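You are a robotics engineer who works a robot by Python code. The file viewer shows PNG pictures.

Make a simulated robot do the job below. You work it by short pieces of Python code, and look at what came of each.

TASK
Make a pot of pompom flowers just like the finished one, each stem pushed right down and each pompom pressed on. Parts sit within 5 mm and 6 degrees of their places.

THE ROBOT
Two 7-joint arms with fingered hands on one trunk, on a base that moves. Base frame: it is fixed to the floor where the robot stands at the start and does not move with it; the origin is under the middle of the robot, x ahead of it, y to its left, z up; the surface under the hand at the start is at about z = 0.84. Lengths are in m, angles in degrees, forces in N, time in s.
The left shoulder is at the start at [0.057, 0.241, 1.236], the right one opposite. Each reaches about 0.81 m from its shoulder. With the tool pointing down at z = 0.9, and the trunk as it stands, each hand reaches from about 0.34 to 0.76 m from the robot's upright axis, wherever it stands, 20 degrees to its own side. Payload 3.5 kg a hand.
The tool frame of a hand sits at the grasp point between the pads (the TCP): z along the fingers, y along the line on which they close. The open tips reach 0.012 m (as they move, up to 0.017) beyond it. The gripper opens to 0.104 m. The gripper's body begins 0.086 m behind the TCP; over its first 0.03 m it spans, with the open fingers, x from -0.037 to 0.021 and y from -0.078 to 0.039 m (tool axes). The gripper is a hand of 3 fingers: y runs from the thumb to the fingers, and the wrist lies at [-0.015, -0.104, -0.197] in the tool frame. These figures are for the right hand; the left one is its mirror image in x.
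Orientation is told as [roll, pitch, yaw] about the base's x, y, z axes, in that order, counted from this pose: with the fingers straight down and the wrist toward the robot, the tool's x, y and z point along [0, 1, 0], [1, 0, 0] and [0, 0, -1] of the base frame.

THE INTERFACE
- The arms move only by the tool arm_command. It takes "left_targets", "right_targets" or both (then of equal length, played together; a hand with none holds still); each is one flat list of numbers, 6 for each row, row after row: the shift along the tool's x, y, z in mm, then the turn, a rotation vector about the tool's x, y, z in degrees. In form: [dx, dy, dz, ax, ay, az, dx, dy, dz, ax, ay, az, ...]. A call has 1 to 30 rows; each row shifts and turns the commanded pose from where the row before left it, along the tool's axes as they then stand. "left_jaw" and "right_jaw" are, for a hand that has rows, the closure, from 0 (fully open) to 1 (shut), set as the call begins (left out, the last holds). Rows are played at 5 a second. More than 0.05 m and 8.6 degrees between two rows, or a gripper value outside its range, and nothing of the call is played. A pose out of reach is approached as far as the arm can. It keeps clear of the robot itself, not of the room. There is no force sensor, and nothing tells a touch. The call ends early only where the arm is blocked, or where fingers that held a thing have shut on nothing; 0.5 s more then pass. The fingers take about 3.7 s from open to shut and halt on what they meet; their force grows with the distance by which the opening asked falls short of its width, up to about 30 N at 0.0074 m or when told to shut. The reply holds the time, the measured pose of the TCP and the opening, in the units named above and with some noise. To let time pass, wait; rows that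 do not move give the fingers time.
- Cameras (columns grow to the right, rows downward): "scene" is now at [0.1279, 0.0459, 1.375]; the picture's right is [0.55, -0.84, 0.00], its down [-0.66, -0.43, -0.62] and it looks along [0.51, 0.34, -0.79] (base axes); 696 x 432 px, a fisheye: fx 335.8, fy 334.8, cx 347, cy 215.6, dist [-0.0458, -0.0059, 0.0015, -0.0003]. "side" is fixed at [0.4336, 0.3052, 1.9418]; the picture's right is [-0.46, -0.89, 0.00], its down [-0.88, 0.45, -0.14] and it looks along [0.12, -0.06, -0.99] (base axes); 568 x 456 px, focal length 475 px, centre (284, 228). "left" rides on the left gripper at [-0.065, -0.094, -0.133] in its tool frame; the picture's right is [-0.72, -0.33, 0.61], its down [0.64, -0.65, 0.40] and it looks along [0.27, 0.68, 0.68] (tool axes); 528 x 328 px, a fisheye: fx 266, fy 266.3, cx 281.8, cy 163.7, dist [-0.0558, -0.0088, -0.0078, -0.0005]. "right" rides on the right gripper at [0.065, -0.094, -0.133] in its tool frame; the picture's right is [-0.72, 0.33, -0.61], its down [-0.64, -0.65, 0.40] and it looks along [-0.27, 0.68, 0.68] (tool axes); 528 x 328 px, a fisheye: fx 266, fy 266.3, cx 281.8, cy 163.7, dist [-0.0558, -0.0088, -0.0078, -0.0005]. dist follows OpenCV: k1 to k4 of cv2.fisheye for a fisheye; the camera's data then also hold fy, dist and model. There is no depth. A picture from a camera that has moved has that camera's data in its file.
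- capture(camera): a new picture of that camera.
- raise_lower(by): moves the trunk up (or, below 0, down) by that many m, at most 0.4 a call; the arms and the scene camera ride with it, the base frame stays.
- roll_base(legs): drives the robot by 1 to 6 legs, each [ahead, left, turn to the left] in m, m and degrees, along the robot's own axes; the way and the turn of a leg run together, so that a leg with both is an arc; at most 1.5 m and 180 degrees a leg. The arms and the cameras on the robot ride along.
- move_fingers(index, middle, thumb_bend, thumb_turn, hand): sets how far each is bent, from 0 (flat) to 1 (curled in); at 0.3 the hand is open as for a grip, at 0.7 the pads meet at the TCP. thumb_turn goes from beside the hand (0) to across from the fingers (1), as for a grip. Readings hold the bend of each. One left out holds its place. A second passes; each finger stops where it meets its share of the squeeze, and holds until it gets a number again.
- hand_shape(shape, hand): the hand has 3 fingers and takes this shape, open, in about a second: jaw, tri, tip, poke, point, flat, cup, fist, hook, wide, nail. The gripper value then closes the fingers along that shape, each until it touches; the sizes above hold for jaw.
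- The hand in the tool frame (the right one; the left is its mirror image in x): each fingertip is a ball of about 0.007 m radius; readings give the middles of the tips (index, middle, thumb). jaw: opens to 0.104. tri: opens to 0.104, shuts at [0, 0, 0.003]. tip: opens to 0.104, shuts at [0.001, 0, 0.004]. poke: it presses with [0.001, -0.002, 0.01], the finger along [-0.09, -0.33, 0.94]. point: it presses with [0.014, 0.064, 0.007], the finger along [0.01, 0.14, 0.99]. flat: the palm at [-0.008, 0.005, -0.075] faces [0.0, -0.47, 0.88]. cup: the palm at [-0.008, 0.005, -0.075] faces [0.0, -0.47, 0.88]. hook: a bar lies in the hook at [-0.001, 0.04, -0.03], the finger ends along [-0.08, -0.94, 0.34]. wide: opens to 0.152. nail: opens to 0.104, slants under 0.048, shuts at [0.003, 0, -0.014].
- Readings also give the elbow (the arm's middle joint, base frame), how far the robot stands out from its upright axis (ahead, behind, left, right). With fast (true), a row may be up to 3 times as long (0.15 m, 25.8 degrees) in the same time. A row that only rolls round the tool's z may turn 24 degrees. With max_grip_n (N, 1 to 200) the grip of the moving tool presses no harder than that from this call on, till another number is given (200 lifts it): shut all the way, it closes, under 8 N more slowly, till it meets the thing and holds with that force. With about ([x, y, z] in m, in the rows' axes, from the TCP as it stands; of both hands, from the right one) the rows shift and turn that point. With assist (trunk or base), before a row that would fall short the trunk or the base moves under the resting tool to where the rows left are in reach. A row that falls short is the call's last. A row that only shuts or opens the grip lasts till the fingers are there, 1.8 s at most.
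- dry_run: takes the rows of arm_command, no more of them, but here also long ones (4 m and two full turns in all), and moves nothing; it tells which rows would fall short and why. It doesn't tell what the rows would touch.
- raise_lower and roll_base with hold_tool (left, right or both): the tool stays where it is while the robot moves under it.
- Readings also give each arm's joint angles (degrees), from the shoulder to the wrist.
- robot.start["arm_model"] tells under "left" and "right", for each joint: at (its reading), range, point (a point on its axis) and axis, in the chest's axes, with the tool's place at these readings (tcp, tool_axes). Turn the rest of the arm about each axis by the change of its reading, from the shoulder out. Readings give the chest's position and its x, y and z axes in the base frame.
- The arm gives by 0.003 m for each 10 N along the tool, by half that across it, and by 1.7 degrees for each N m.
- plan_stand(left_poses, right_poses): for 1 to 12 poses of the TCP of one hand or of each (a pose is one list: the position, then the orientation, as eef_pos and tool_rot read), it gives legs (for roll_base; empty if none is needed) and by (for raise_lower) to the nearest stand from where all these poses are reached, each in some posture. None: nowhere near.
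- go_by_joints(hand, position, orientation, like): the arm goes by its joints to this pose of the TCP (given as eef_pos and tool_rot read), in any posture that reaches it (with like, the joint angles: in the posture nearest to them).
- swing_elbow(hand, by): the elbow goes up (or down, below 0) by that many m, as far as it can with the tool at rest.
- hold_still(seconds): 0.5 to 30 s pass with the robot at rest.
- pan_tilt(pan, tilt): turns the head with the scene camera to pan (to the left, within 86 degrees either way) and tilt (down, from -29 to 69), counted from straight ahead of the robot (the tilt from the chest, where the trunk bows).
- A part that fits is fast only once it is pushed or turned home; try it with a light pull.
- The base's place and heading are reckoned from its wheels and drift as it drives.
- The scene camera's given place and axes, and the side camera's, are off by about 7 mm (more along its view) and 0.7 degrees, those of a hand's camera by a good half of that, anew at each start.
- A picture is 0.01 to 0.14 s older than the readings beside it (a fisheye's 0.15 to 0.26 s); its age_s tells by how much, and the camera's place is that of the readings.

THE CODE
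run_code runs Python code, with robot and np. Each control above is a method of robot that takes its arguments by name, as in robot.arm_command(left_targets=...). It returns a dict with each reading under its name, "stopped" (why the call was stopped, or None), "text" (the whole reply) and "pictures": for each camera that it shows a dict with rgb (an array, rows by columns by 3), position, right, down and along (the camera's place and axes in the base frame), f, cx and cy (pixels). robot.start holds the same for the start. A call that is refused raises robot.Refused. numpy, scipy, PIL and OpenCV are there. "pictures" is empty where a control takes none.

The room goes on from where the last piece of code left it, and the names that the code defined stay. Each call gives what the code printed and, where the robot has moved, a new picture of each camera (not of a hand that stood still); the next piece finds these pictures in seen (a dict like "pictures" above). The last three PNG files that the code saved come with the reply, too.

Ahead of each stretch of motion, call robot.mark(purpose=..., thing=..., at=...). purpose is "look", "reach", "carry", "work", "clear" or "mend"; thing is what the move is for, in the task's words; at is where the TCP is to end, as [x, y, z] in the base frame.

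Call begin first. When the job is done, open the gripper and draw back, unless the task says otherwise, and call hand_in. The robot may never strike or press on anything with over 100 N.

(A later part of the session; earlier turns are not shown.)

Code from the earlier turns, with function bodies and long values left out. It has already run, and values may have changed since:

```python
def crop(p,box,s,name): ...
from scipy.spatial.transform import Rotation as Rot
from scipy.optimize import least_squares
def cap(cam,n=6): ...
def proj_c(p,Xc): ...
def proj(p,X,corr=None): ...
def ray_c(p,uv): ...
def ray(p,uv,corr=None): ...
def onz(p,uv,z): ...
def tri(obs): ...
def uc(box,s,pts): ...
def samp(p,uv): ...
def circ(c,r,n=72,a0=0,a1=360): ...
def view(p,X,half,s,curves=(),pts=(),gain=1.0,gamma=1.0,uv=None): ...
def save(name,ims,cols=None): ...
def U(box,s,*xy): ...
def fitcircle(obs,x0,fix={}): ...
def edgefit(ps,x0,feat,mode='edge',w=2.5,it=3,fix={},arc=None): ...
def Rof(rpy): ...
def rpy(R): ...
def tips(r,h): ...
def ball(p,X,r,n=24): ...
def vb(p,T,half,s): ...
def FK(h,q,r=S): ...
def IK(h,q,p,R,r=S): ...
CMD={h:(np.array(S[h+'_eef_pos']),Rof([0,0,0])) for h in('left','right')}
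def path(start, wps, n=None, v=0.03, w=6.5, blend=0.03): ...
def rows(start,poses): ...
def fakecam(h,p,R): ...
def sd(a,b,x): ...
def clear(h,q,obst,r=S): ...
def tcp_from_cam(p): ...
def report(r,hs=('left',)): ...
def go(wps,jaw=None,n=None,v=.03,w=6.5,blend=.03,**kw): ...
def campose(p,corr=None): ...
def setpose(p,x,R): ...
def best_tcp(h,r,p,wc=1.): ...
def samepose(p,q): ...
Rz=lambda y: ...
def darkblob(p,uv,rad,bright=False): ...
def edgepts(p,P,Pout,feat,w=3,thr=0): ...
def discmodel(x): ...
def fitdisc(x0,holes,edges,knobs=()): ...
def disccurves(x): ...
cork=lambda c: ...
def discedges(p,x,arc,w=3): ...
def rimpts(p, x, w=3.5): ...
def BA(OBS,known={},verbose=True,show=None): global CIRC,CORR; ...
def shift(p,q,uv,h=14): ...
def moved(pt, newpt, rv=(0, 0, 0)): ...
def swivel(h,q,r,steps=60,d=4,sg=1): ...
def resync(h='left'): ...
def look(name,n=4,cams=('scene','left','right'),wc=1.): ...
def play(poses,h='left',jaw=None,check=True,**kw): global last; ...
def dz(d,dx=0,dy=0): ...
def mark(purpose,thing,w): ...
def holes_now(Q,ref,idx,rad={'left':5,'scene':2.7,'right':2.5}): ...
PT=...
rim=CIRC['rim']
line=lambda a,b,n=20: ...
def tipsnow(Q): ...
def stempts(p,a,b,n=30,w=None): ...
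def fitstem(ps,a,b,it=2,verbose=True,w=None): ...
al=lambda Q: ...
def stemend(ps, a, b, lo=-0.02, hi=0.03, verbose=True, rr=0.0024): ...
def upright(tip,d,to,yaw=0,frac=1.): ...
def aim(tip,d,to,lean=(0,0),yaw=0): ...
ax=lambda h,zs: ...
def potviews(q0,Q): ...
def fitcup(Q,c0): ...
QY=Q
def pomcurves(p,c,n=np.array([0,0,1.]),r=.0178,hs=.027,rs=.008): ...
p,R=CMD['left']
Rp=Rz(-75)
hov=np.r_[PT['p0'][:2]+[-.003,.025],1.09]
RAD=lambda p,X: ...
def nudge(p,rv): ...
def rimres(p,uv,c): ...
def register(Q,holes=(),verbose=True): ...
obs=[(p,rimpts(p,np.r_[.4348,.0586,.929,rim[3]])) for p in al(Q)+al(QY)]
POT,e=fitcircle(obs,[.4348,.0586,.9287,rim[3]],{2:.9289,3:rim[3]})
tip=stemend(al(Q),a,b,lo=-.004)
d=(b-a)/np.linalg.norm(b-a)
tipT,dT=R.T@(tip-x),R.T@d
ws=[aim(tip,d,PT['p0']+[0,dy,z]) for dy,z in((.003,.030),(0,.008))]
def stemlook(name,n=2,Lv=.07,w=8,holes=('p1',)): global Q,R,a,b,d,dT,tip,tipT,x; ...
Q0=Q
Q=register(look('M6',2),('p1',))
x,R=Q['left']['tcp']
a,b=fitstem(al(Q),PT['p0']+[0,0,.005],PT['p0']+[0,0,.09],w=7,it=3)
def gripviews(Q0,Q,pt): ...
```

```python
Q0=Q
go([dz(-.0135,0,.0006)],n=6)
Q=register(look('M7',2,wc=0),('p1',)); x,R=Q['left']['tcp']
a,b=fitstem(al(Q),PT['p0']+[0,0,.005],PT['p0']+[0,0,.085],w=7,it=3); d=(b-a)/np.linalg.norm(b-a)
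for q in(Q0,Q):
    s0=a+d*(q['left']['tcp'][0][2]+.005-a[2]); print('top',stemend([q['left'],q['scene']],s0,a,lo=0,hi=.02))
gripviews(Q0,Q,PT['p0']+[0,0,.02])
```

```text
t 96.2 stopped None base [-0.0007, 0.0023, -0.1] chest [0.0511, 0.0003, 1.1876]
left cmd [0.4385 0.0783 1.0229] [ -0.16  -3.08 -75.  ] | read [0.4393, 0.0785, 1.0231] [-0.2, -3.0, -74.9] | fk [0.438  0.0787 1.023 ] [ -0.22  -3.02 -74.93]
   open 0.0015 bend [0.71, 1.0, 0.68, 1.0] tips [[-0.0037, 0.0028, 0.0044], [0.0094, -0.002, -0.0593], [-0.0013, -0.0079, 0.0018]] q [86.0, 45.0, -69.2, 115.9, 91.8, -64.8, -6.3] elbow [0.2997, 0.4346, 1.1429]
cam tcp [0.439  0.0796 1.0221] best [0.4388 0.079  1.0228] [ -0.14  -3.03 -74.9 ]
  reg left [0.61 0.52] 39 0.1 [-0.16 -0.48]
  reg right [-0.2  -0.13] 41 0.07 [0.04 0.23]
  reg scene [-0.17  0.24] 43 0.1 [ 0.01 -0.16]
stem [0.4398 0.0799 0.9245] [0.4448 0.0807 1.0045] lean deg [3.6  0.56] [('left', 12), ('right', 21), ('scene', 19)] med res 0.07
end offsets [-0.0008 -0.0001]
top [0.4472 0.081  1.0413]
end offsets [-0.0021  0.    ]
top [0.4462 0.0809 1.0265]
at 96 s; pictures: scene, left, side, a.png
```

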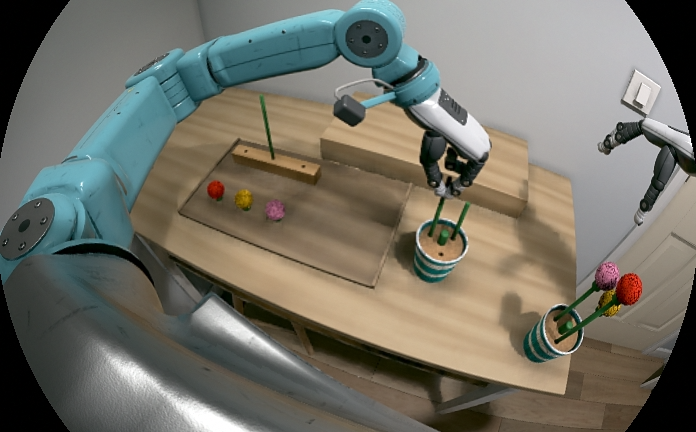

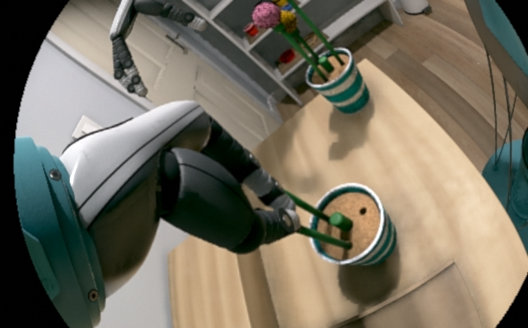

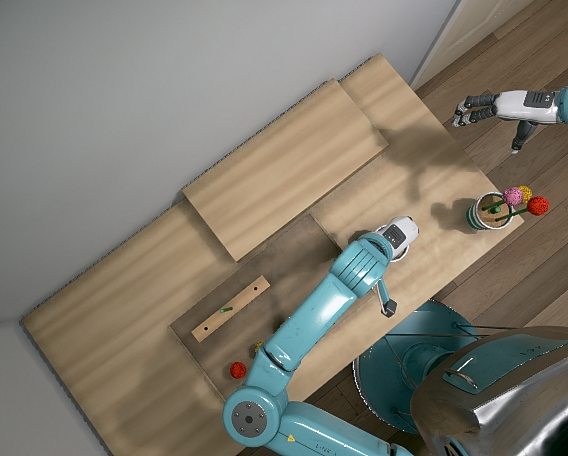

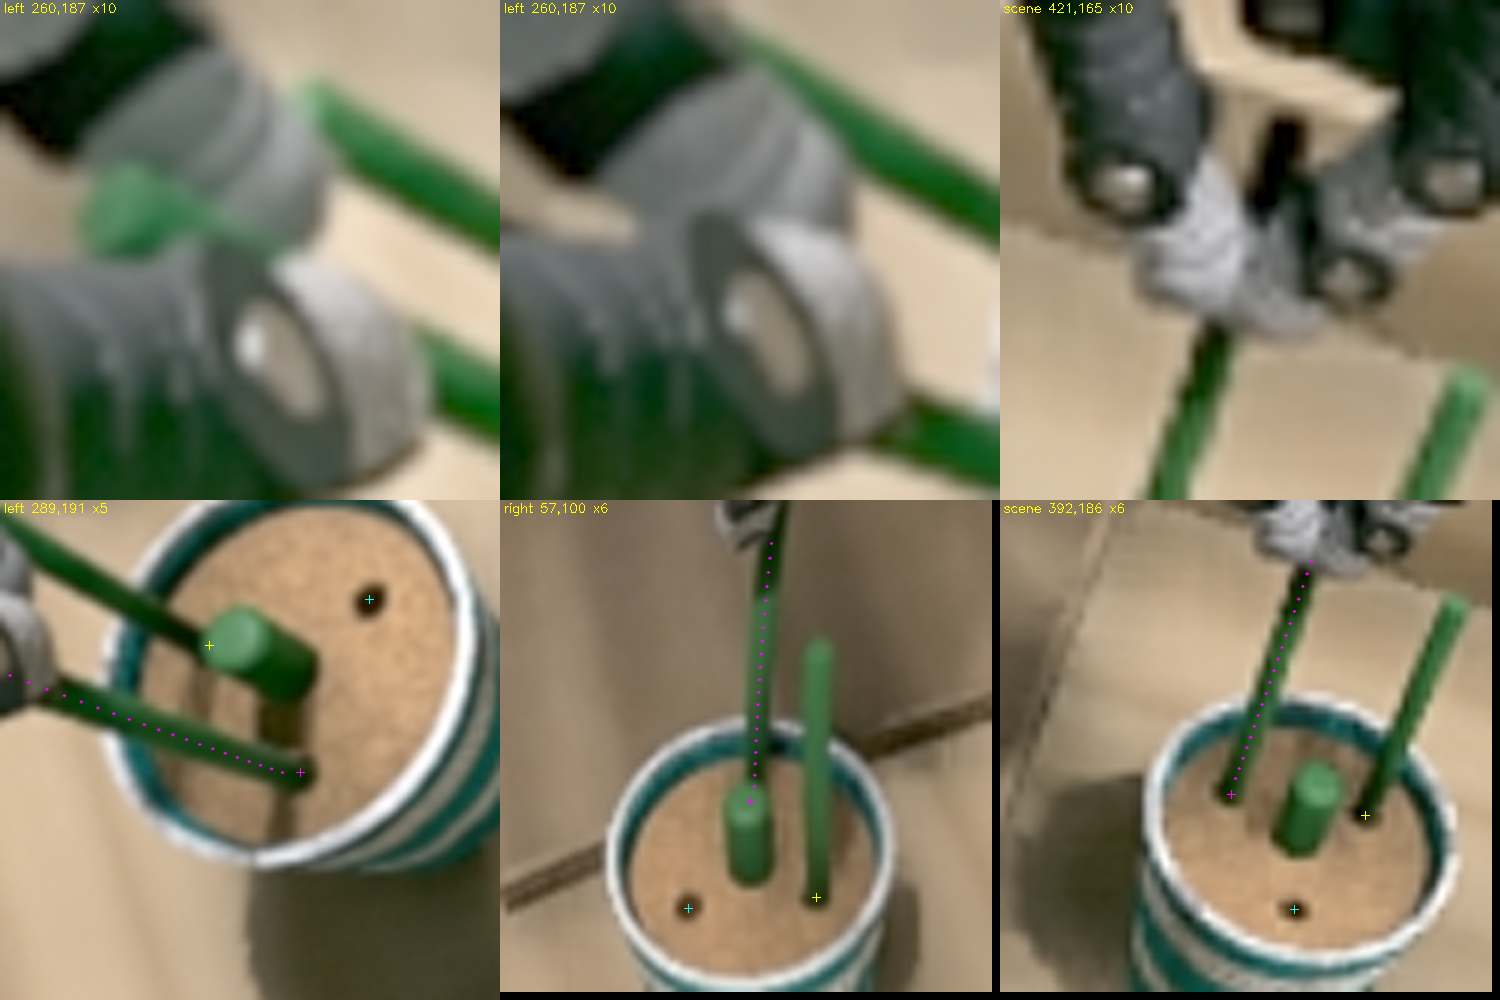

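```python
top=a+d*(1.039-a[2])/d[2]; print(top)
w=(top+[0,0,.016]-Rz(-75)@[-.0005,.021,.004],Rz(-75)); mark('work','push the middle-length stem right down',w[0]-[0,0,.012])
p,R=CMD['left']
go([(np.r_[p[:2]+[-.002,0],1.058],Rz(-75)),w],jaw=.72,n=10,blend=.008)
Q=register(look('M8',2),('p1',)); x,R=Q['left']['tcp']; T=tipsnow(Q); print(T[0])
a,b=fitstem(al(Q),a,a+d*.1,w=7,it=3); top=stemend(al(Q),b,a,lo=-.004); print('top',top)
save('a.png',[view(Q[c],top,h,s,[ball(Q[c],T[0],.007),line(a,top,30)],gamma=.65) for c,h,s in(('left',30,8),('right',20,12),('scene',20,12))],3)
```

```text
[0.447 0.081 1.039]
t 98.8 stopped None base [-0.0007, 0.0023, -0.1] chest [0.051, 0.0003, 1.1877]
left cmd [0.4421 0.1014 1.059 ] [  0.   0. -75.] | read [0.4431, 0.0993, 1.0584] [0.1, -0.2, -75.0] | fk [0.442  0.1011 1.0589] [  0.24  -0.22 -75.1 ]
   open 0.029 bend [0.59, 0.93, 0.59, 1.0] tips [[0.0, 0.0213, 0.0046], [0.0091, -0.0035, -0.0466], [-0.0001, -0.0229, 0.0026]] q [90.5, 45.6, -66.4, 113.5, 97.1, -71.8, -8.0] elbow [0.2997, 0.437, 1.1629]
cam tcp [0.4433 0.1019 1.0585] best [0.4426 0.1009 1.0587] [  0.17  -0.19 -75.02]
  reg left [0.82 0.32] 47 0.09 [-0.36 -0.54]
  reg right [-0.22 -0.01] 44 0.07 [0.26 0.34]
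  reg scene [-0.03  0.22] 39 0.1 [ 0.45 -0.04]
[0.4481 0.0803 1.0542]
stem [0.4398 0.0799 0.9245] [0.4456 0.0797 1.0243] lean deg [ 3.32 -0.08] [('left', 19), ('right', 27), ('scene', 23)] med res 0.05
end offsets [0.0151 0.0143 0.0156]
top [0.4465 0.0797 1.0393]
at 99 s; pictures: scene, left, side, a.png
```

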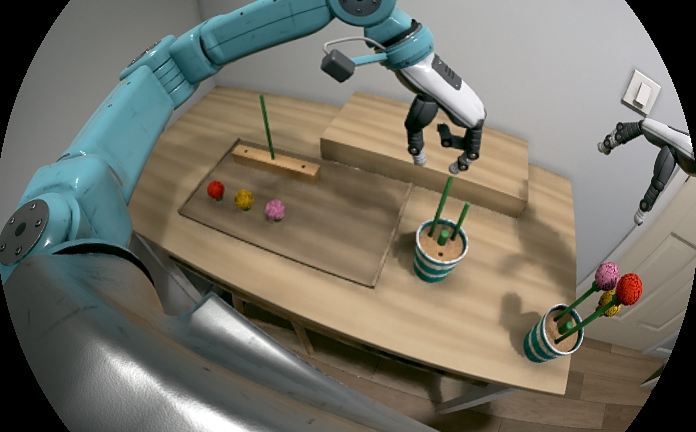

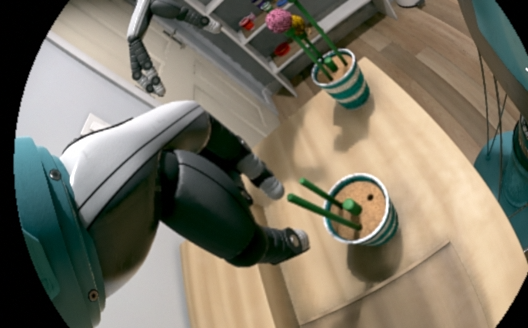

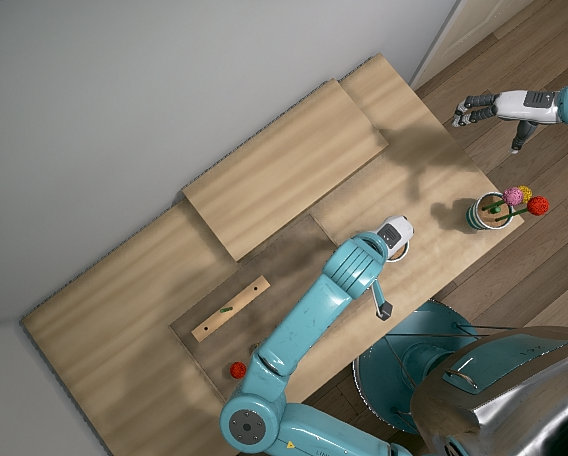

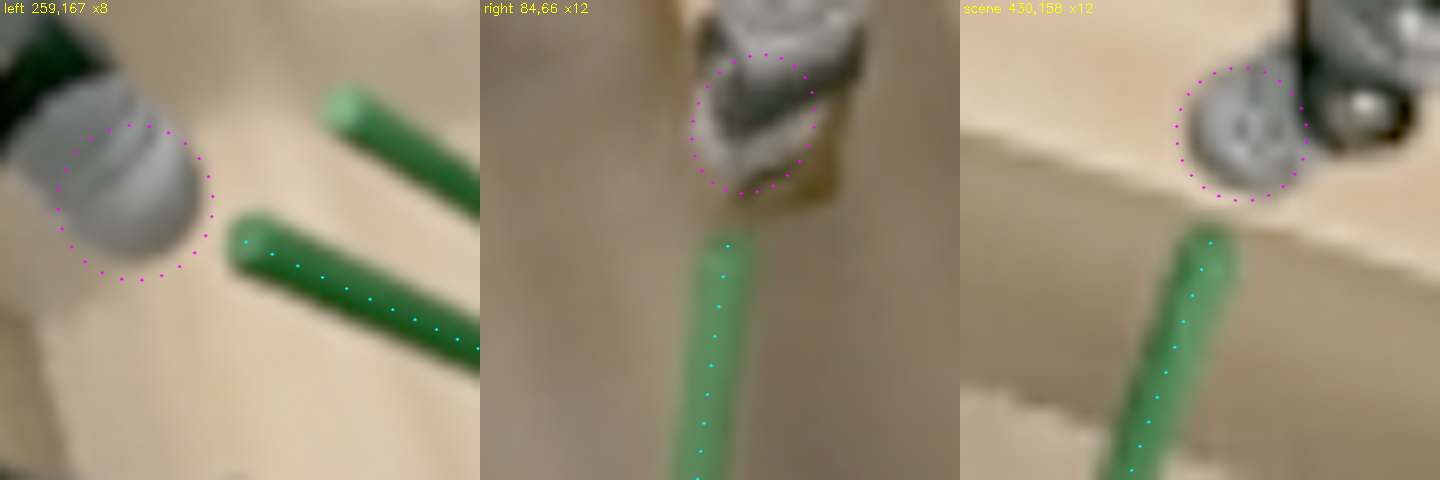

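```python
def press_top(ballc,top,hole,deep=6.5):
    p,R=CMD['left']; e=(top-ballc)*1000; zc=e[2]+9.5; s=(hole-top)[:2]*1000; L=[]
    L+=[[e[0],e[1],zc*.4],[e[0],e[1],zc*.85],[e[0],e[1],zc-1.5]]
    if np.linalg.norm(s)>1.5: L+=[[e[0]+s[0]*k,e[1]+s[1]*k,zc-2.2] for k in(.15,.5,.85)]
    L+=[[e[0]+s[0],e[1]+s[1]+.9*k,zc-2.2-(deep-2.2)*k] for k in(.15,.5,.8,1)]
    play([(p+np.array(v)/1000,R) for v in L])
press_top(np.array([.4476,.0796,T[0][2]]),top,np.array([.4388,.0797,0]))
Q=register(look('M9',2,wc=0),('p1',)); x,R=Q['left']['tcp']; T=tipsnow(Q); print(T[0])
a,b=fitstem(al(Q),a,np.r_[a[:2],b[2]],w=7,it=3)
save('a.png',[view(Q[c],np.r_[a[:2],.99],h,s,[ball(Q[c],T[0],.007),line(a,b)],gamma=.65) for c,h,s in(('left',62,4),('right',50,5),('scene',50,5))],3)
```

```text
t 101.3 stopped None base [-0.0007, 0.0023, -0.1] chest [0.0515, 0.0007, 1.1885]
left cmd [0.4333 0.1024 1.0472] [  0.   0. -75.] | read [0.4331, 0.1004, 1.0518] [0.3, -0.5, -74.8] | fk [0.4336 0.1023 1.0523] [  0.29  -0.53 -74.91]
   open 0.0279 bend [0.58, 0.93, 0.59, 1.0] tips [[0.0, 0.0213, 0.0046], [0.0091, -0.0035, -0.0466], [-0.0001, -0.0229, 0.0026]] q [89.2, 47.0, -66.4, 116.3, 96.0, -70.6, -6.7] elbow [0.2997, 0.4429, 1.1586]
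cam tcp [0.4323 0.1023 1.0517] best [0.433  0.1017 1.0519] [  0.33  -0.55 -74.89]
  reg left [0.01 0.38] 42 0.09 [-0.35 -0.39]
  reg right [-0.43 -0.3 ] 42 0.07 [0.17 0.39]
  reg scene [-0.28  0.29] 46 0.08 [ 0.44 -0.06]
[0.4386 0.0811 1.0476]
stem [0.4385 0.0799 0.9245] [0.4403 0.0796 1.0243] lean deg [ 1.02 -0.19] [('left', 18), ('right', 27), ('scene', 22)] med res 0.1
at 101 s; pictures: scene, left, side, a.png
```

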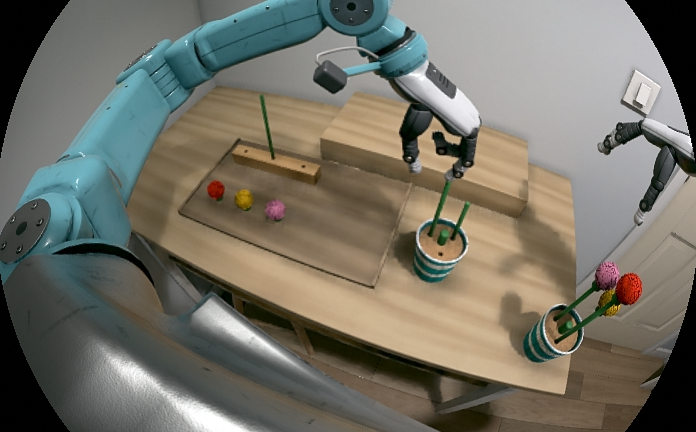

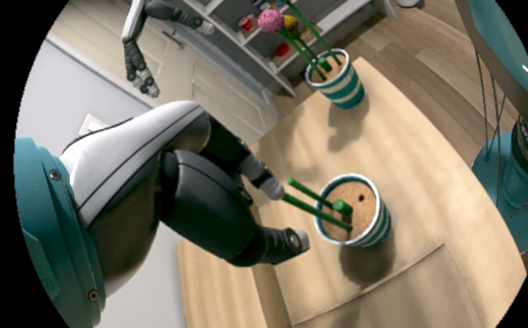

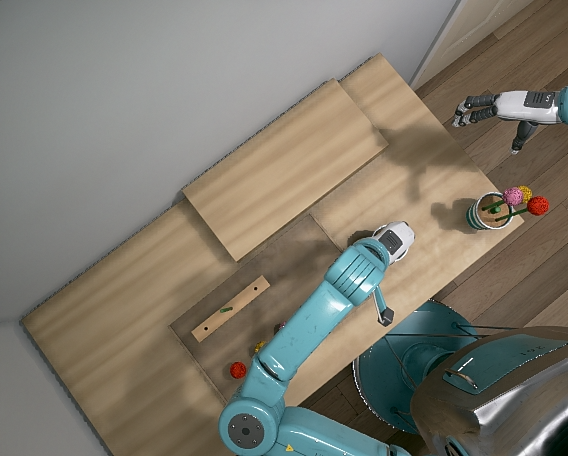

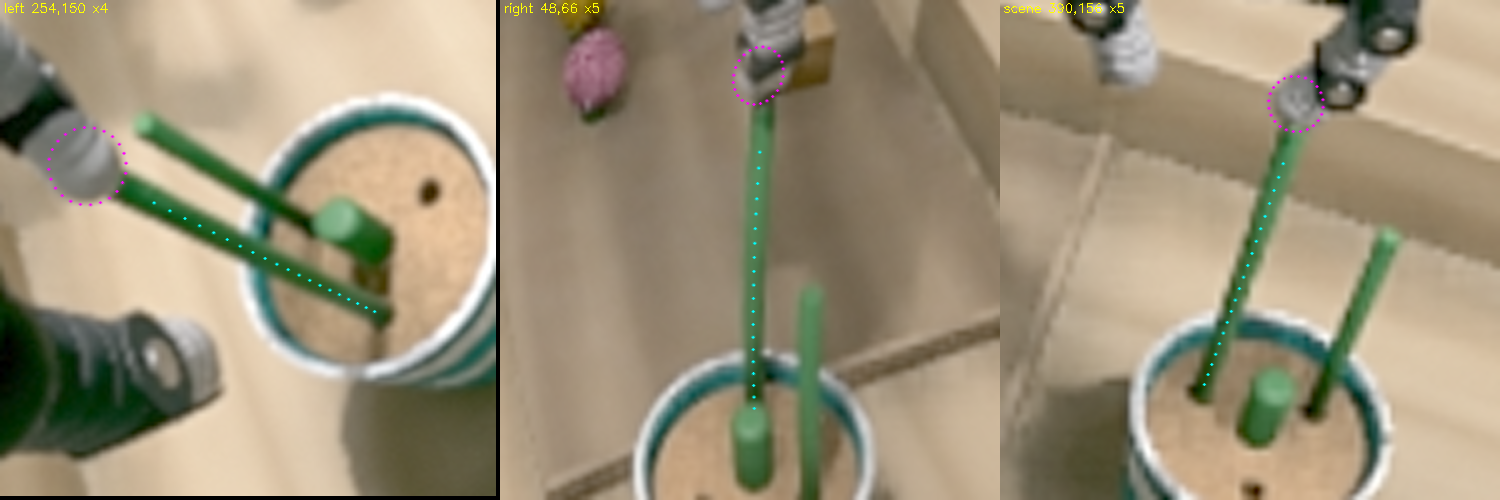

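```python
p,R=CMD['left']; ps=[(p+v,R) for v in np.array([[-.8,0,.5],[-1.5,-.3,2.5],[-1.6,-.6,6],[-1.6,-.6,13]])/1000]
hov=np.r_[PT['Lt'][:2],1.055]; mark('reach','long stem',np.r_[PT['Lt'][:2],1.021])
play(ps+path(ps[-1],[(p+[0,.02,.045],Rz(-72)),(np.r_[.465,.40,1.09],Rz(-18)),(hov+[0,0,.012],Rz(-15)),(hov,Rz(-15))],v=.034)[1:],jaw=.72)
Q=look('L1',2); x,R=Q['left']['tcp']; T=tipsnow(Q)
a,b=fitstem(al(Q),PT['Lb']+[0,0,.01],PT['Lt']-[0,0,.012],w=6,it=3); top=stemend([Q['left'],Q['scene']],b,a,lo=-.004); print(top,R.T@(top-x))
Qp=register({c:Q[c] for c in('right','scene')},('p1',))
for k,z in(('p0',1.02),('p2',.99)):
    aa,bb=fitstem([Qp['right'],Qp['scene']],PT[k]+[0,0,.005],np.r_[PT[k][:2],z],w=6,it=3); print(stemend([Qp['right'],Qp['scene']],bb,aa,lo=-.004))
save('a.png',[view(Q[c],top,h,s,[ball(Q[c],t,.007) for t in T]+[line(PT['Lb'],PT['Lt'])],gamma=.8) for c,h,s in(('left',50,5),('scene',31,8))]+[view(Qp['scene'],[.44,.06,.98],50,5)],3)
```

```text
t 105.6 stopped None base [-0.0007, 0.0023, -0.1] chest [0.0499, 0.0007, 1.1897]
left cmd [0.4686 0.4314 1.055 ] [  0.   0. -15.] | read [0.4689, 0.4324, 1.0553] [-0.1, -0.1, -15.1] | fk [0.4673 0.4327 1.0545] [ -0.1    0.14 -15.08]
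   open 0.0299 bend [0.58, 0.93, 0.59, 1.0] tips [[-0.0007, 0.0224, 0.0037], [0.0091, -0.0035, -0.0466], [-0.0001, -0.0229, 0.0026]] q [82.3, 88.3, -61.4, 108.3, 90.3, -65.6, 5.6] elbow [0.1071, 0.5424, 1.1907]
cam tcp [0.4689 0.4334 1.0556] best [0.4684 0.4325 1.0551] [ -0.07   0.03 -15.05]
stem [0.4691 0.4317 0.8882] [0.4692 0.4317 1.0191] lean deg [0.04 0.  ] [('left', 30), ('right', 20), ('scene', 30)] med res 0.03
end offsets [0.013  0.0115]
[0.4692 0.4317 1.0313] [-0.0005  0.001   0.0237]
  reg right [-0.27  0.01] 50 0.07 [0.27 0.4 ]
  reg scene [0.3  0.39] 50 0.12 [ 0.55 -0.1 ]
stem [0.438  0.0801 0.9245] [0.4378 0.0804 1.02  ] lean deg [-0.1   0.17] [('right', 27), ('scene', 23)] med res 0.05
end offsets [0.0188 0.0173]
[0.4378 0.0804 1.0381]
stem [0.4522 0.0462 0.925 ] [0.4522 0.0465 0.99  ] lean deg [-0.02  0.34] [('right', 21), ('scene', 20)] med res 0.04
end offsets [0.014  0.0126]
[0.4522 0.0466 1.0033]
at 106 s; pictures: scene, left, side, a.png
```

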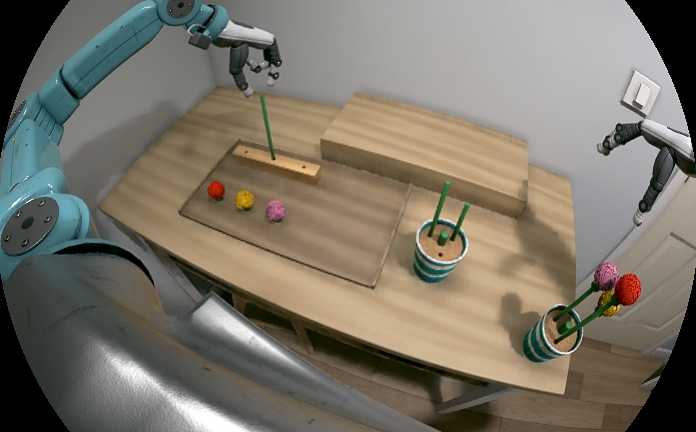

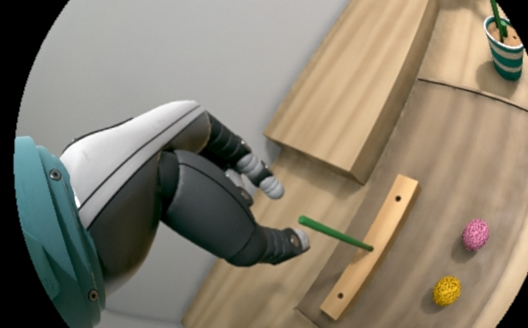

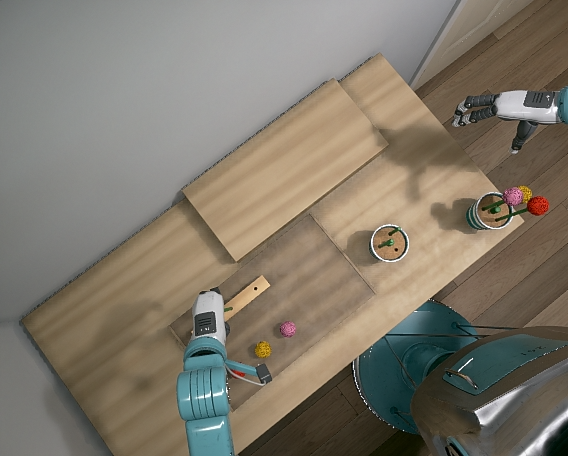

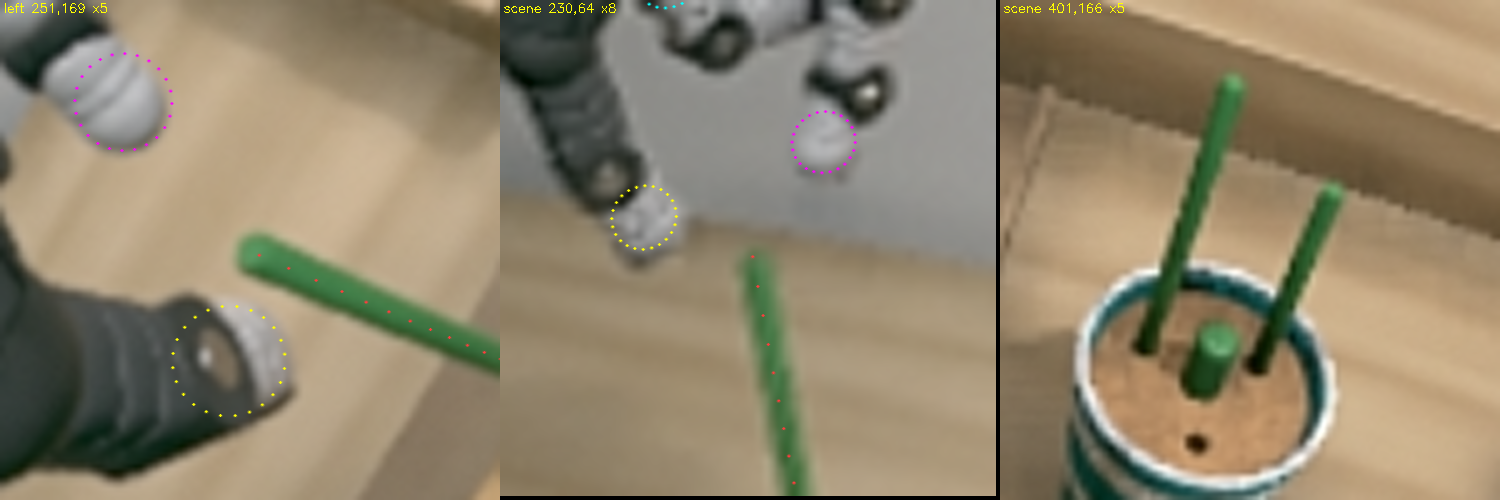

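```python
gx=np.array([-.0011,-.0013,-.010]); Lt=top.copy(); Lb=np.r_[a[:2],.879]
w=(CMD['left'][0]+(top-R@gx-x),Rz(-15)); mark('reach','long stem',w)
go([w],jaw=.86,n=5)
play([CMD['left']],jaw=1,max_grip_n=8)
Q0=look('L2',1,cams=('left',))
mark('carry','long stem into the pot',np.r_[PT['p1'][:2],1.064])
go([dz(.014)],n=4)
Q=look('L3',1,cams=('left','scene'))
for q in(Q0,Q):
    x,R=q['left']['tcp']; u=stempts(q['left'],x+R@[0,-.001,.028],x+R@[0,-.001,.085],12); k=np.polyfit(u[:,0]-290,u[:,1],1); print(len(u),k)
save('a.png',[view(q['left'],0,35,7,gamma=.7,uv=(295,215)) for q in (Q0,Q)]+[view(Q['scene'],x,24,10)],3)
```

```text
t 107.1 stopped None base [-0.0007, 0.0023, -0.1] chest [0.0499, 0.0007, 1.1897]
left cmd [0.4709 0.4313 1.0212] [  0.   0. -15.] | read [0.4709, 0.4308, 1.0223] [-0.1, -0.1, -15.1] | fk [0.4699 0.4312 1.0207] [ -0.17   0.06 -15.13]
   open 0.016 bend [0.69, 0.94, 0.65, 1.0] tips [[-0.0006, 0.0112, 0.002], [0.0088, -0.0028, -0.0489], [0.0002, -0.0117, 0.0022]] q [78.4, 88.9, -64.1, 109.1, 88.3, -59.2, 5.9] elbow [0.1018, 0.5436, 1.1864]
t 109.0 stopped None base [-0.0007, 0.0023, -0.1] chest [0.0499, 0.0007, 1.1897]
left cmd [0.4709 0.4313 1.0212] [  0.   0. -15.] | read [0.471, 0.4308, 1.0224] [-0.2, -0.1, -15.1] | fk [0.4695 0.432  1.0208] [ -0.14   0.07 -15.04]
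   open 0.0043 bend [0.69, 0.97, 0.69, 1.0] tips [[-0.0023, 0.0075, 0.0043], [0.0082, -0.0027, -0.0534], [0.0002, -0.0092, 0.0031]] q [78.4, 89.0, -64.1, 109.1, 88.3, -59.2, 5.9] elbow [0.1018, 0.5436, 1.1864]
cam tcp [0.4697 0.4313 1.0214] best [0.4703 0.4313 1.0215] [ -0.12   0.02 -15.04]
t 110.2 stopped None base [-0.0007, 0.0023, -0.1] chest [0.0499, 0.0007, 1.1897]
left cmd [0.4709 0.4313 1.0352] [  0.   0. -15.] | read [0.4705, 0.4314, 1.0358] [-0.2, -0.1, -15.1] | fk [0.4697 0.4319 1.0362] [ -0.18  -0.02 -15.04]
   open 0.0044 bend [0.69, 1.0, 0.69, 1.0] tips [[-0.0023, 0.0075, 0.0043], [0.0088, -0.0022, -0.0584], [0.0002, -0.0092, 0.0031]] q [79.7, 88.6, -62.4, 108.7, 89.2, -62.0, 5.8] elbow [0.1054, 0.5418, 1.1883]
cam tcp [0.4698 0.432  1.036 ] best [0.4702 0.4317 1.0358] [ -0.1   -0.04 -15.03]
12 [  0.439  216.1565]
12 [  0.4371 216.1251]
at 110 s; pictures: scene, left, side, a.png
```

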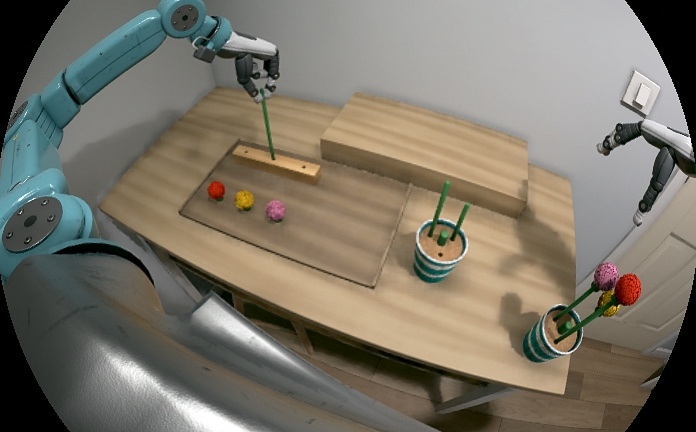

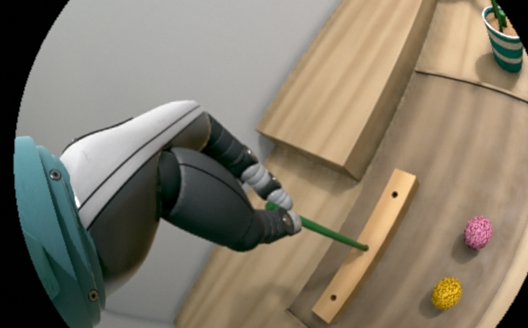

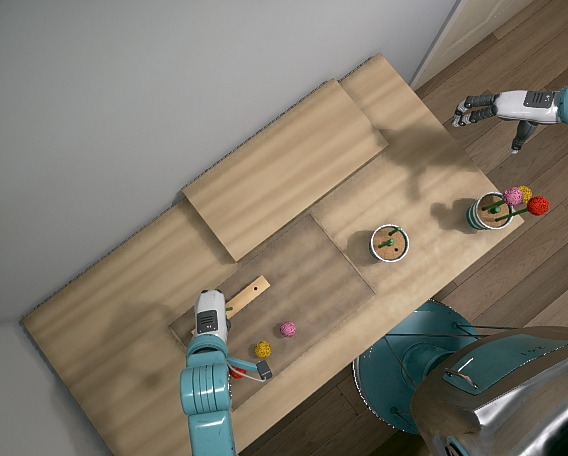

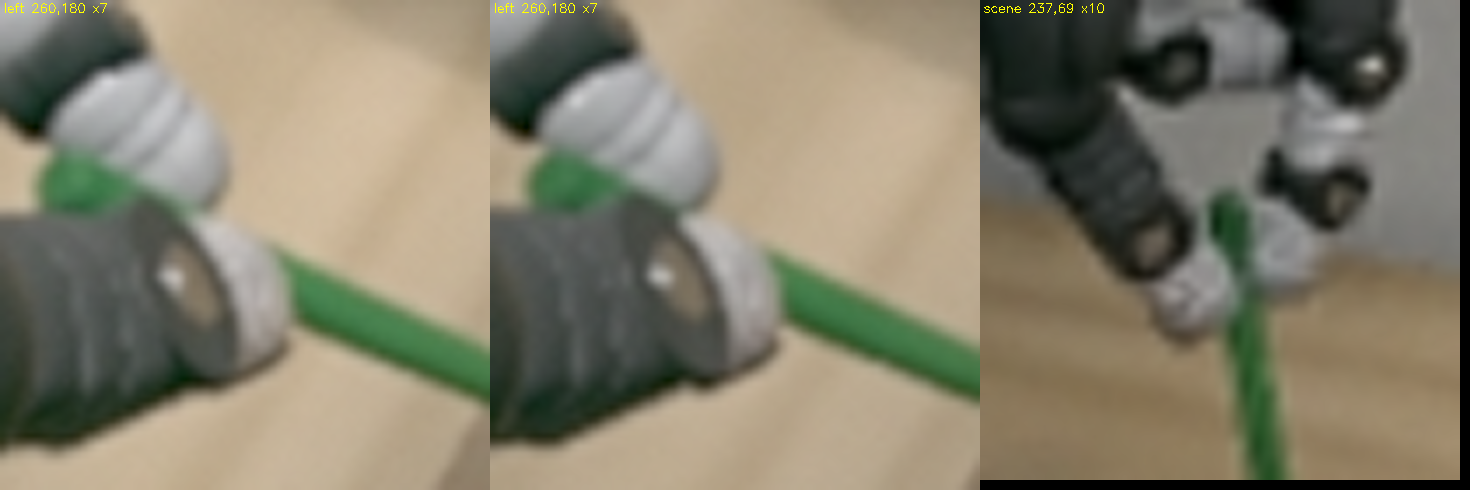

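```python
p,R=CMD['left']; Rp=Rz(-75); hov=np.r_[PT['p1'][:2]+[-.02,.0],1.128]
go([(p+[0,0,.065],R),(np.r_[.44,.35,1.135],Rz(-27)),(np.r_[.385,.14,1.14],Rz(-65)),(hov,Rp)],blend=.04,v=.034)
tipT=np.array([0,-.006,.173]); dT=np.array([0,0,-1.])
stemlook('L4',n=2,Lv=.145,w=14,holes=())
k='p1'; ob=[(p,darkblob(p,proj(p,PT[k]),RAD(p,PT[k]))) for p in al(Q)]; print(k,PT[k],tri(ob),[onz(p,u,.9195) for p,u in ob])
```

```text
t 114.8 stopped None base [-0.0007, 0.0023, -0.1] chest [0.0509, 0.0003, 1.189]
left cmd [0.3957 0.0507 1.128 ] [  0.   0. -75.] | read [0.3969, 0.0509, 1.1287] [-0.1, -0.2, -75.0] | fk [0.3963 0.0505 1.1294] [ -0.04  -0.28 -74.87]
   open 0.0047 bend [0.68, 1.0, 0.68, 1.0] tips [[-0.0012, 0.0092, 0.0043], [0.0088, -0.0022, -0.0584], [-0.0012, -0.008, 0.0016]] q [99.9, 37.2, -63.3, 116.9, 99.6, -76.9, 7.8] elbow [0.3283, 0.399, 1.2078]
cam tcp [0.3961 0.0517 1.1275] best [0.3962 0.051  1.1284] [ -0.04  -0.17 -74.93]
  reg left [-0.3   0.33] 33 0.1 []
  reg right [-0.17 -0.02] 47 0.07 []
  reg scene [0.08 0.14] 34 0.07 []
stem [0.3913 0.0625 0.9614] [0.3953 0.0523 1.1004] lean deg [ 1.66 -4.21] [('left', 20), ('right', 26), ('scene', 21)] med res 0.11
end offsets [0.0009 0.0032 0.0029]
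tip [0.3912 0.0627 0.9585] in tool [-0.0017 -0.0132  0.1699] was [ 0.    -0.006  0.173]
p1 [0.4157 0.0507 0.9195] [0.4143 0.0502 0.9208] [array([0.4137, 0.0489, 0.9195]), array([0.4154, 0.0514, 0.9195]), array([0.4151, 0.0512, 0.9195])]
at 115 s; pictures: scene, left, side, a.png
```

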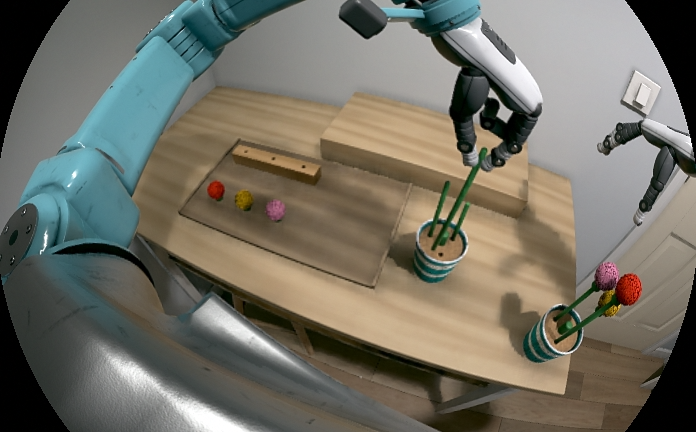

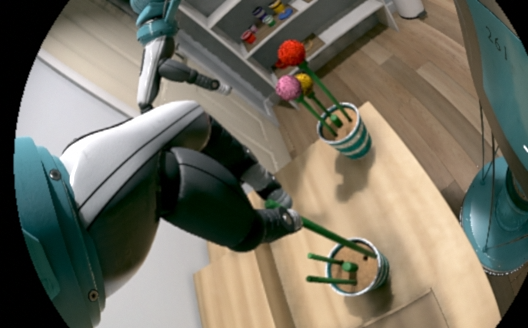

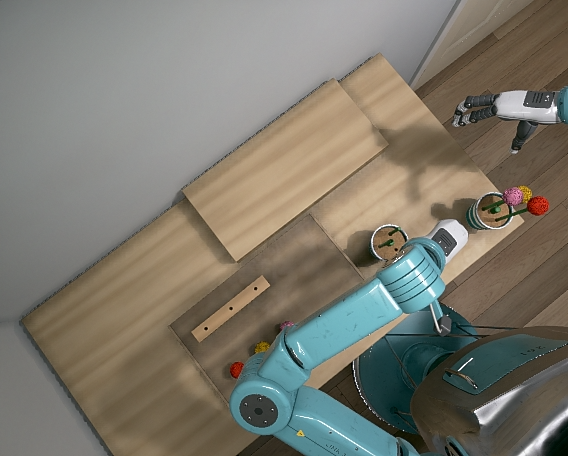

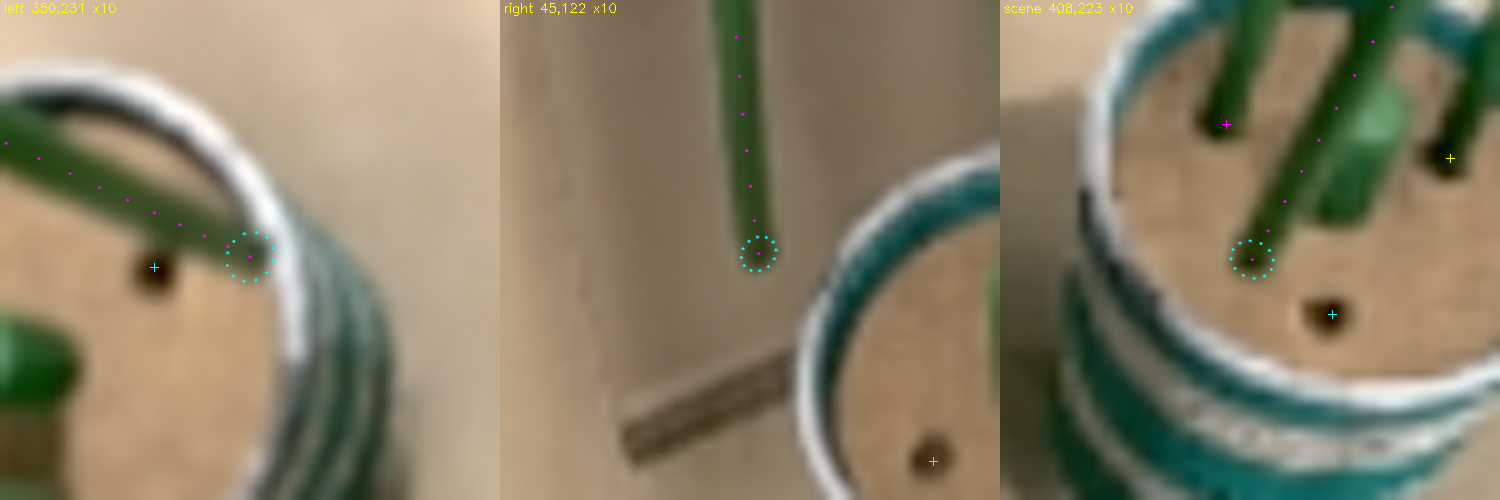

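```python
PT['p1']=np.array([.4154,.0513,.9195]); PT['p0']=np.array([.4380,.0801,.9195]); PT['p2']=np.array([.4522,.0462,.9195])
ws=[aim(tip,d,PT['p1']+[dx,0,z]) for dx,z in((-.002,.030),(0,.009))]
go(ws,v=.016,w=4)
tz=tipT.copy(); stemlook('L5',Lv=.145,holes=()); print(tip-PT['p1'],'tip by hand pose',x+R@tz)
```

```text
t 116.1 stopped None base [-0.0007, 0.0023, -0.1] chest [0.0508, 0.0003, 1.189]
left cmd [0.4149 0.0518 1.0985] [  0.51  -4.49 -75.02] | read [0.4149, 0.0518, 1.0972] [0.6, -4.2, -74.9] | fk [0.4143 0.052  1.0987] [  0.52  -4.28 -75.03]
   open 0.0047 bend [0.68, 1.0, 0.68, 1.0] tips [[-0.0012, 0.0092, 0.0043], [0.0088, -0.0022, -0.0584], [-0.0012, -0.008, 0.0016]] q [93.5, 40.2, -63.7, 118.0, 95.2, -71.0, 3.3] elbow [0.3177, 0.4154, 1.179]
cam tcp [0.4146 0.0533 1.0978] best [0.4147 0.0522 1.0981] [  0.57  -4.32 -74.96]
  reg left [ 0.38 -1.79] 38 0.06 []
  reg right [-0.26  0.07] 40 0.04 []
  reg scene [0.13 0.24] 34 0.09 []
stem [0.4154 0.0521 0.9336] [0.416  0.0507 1.0726] lean deg [ 0.26 -0.59] [('left', 24), ('right', 20), ('scene', 7)] med res 0.06
end offsets [0.0072 0.0023 0.002 ]
tip [0.4154 0.0522 0.9313] in tool [-0.001  -0.0123  0.1663] was [-0.0017 -0.0132  0.1699]
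[-0.      0.0009  0.0118] tip by hand pose [0.4146 0.0526 0.9276]
at 116 s; pictures: scene, left, side, a.png
```

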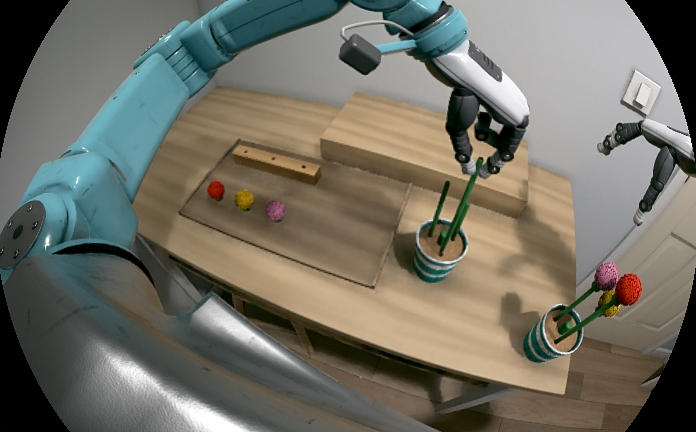

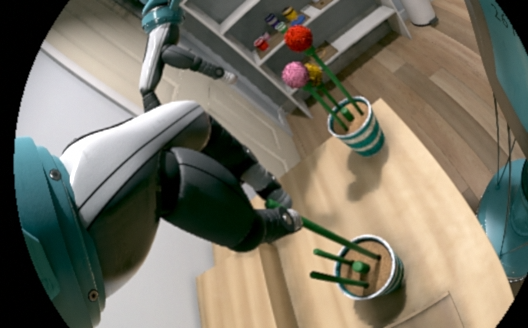

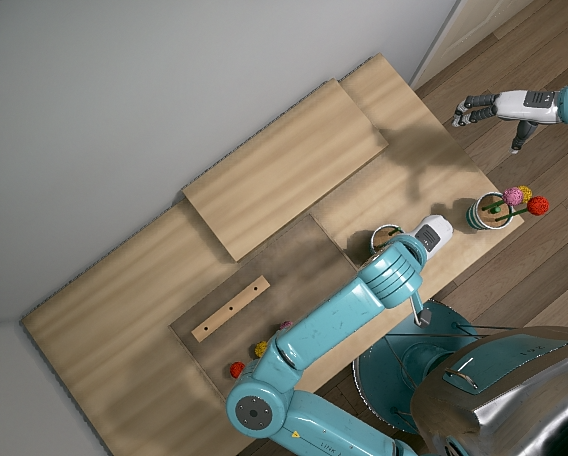

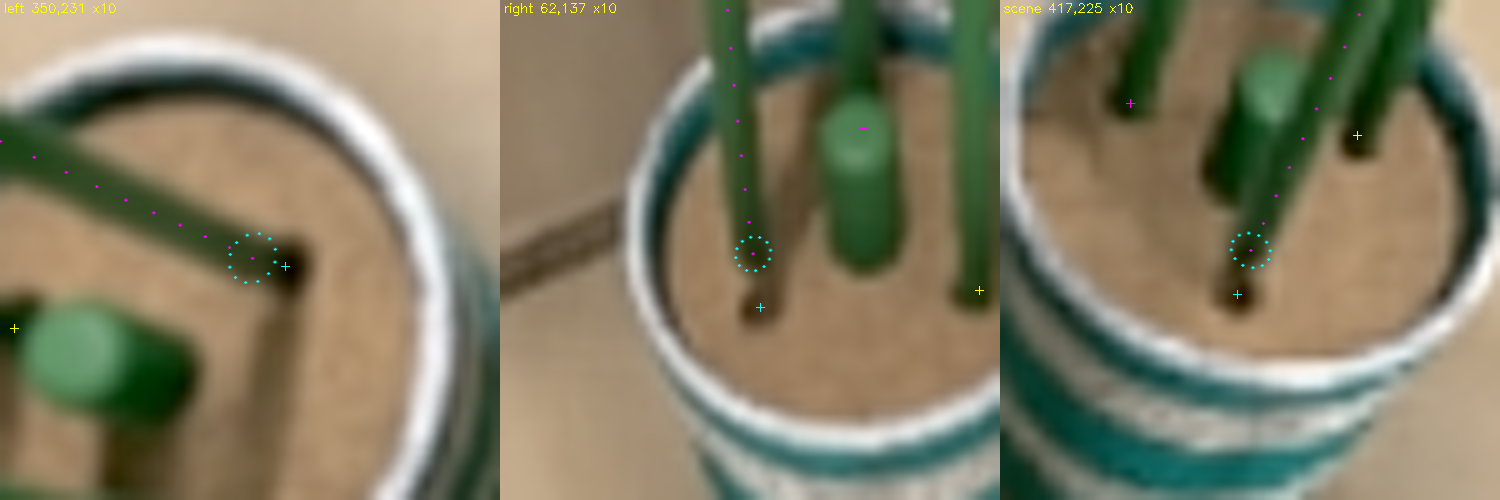

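```python
Q0=Q
mark('work','push the long stem right down',dz(-.0355))
go([dz(-.005,0,-.0008),dz(-.015,0,-.0008),dz(-.0355,-.0003,.0003)],n=10,v=.005,blend=.001)
Q=register(look('L6',2)); x,R=Q['left']['tcp']
a,b=fitstem(al(Q),PT['p1']+[0,0,.005],PT['p1']+[0,0,.12],w=5,it=3); d=(b-a)/np.linalg.norm(b-a)
gripviews(Q0,Q,PT['p1']+[0,0,.02])
```

```text
t 118.3 stopped None base [-0.0007, 0.0023, -0.1] chest [0.0508, 0.0003, 1.189]
left cmd [0.4146 0.0521 1.063 ] [  0.51  -4.49 -75.02] | read [0.4147, 0.053, 1.0648] [0.6, -4.2, -74.9] | fk [0.4144 0.0519 1.0649] [  0.56  -4.37 -74.95]
   open 0.0043 bend [0.68, 1.0, 0.68, 1.0] tips [[-0.0013, 0.0076, 0.004], [0.0088, -0.0022, -0.0584], [-0.0012, -0.008, 0.0016]] q [89.2, 41.4, -65.6, 120.1, 90.9, -68.0, 2.8] elbow [0.3115, 0.4198, 1.1602]
cam tcp [0.4155 0.0524 1.0644] best [0.4148 0.0523 1.0643] [  0.61  -4.36 -74.94]
  reg left [ 0.19 -0.01] 37 0.1 []
  reg right [-0.24  0.07] 42 0.06 []
  reg scene [0.08 0.23] 33 0.09 []
stem [0.4161 0.0516 0.9245] [0.416  0.0512 1.0395] lean deg [-0.05 -0.23] [('left', 23), ('right', 19), ('scene', 3)] med res 0.03
at 118 s; pictures: scene, left, side, a.png
```

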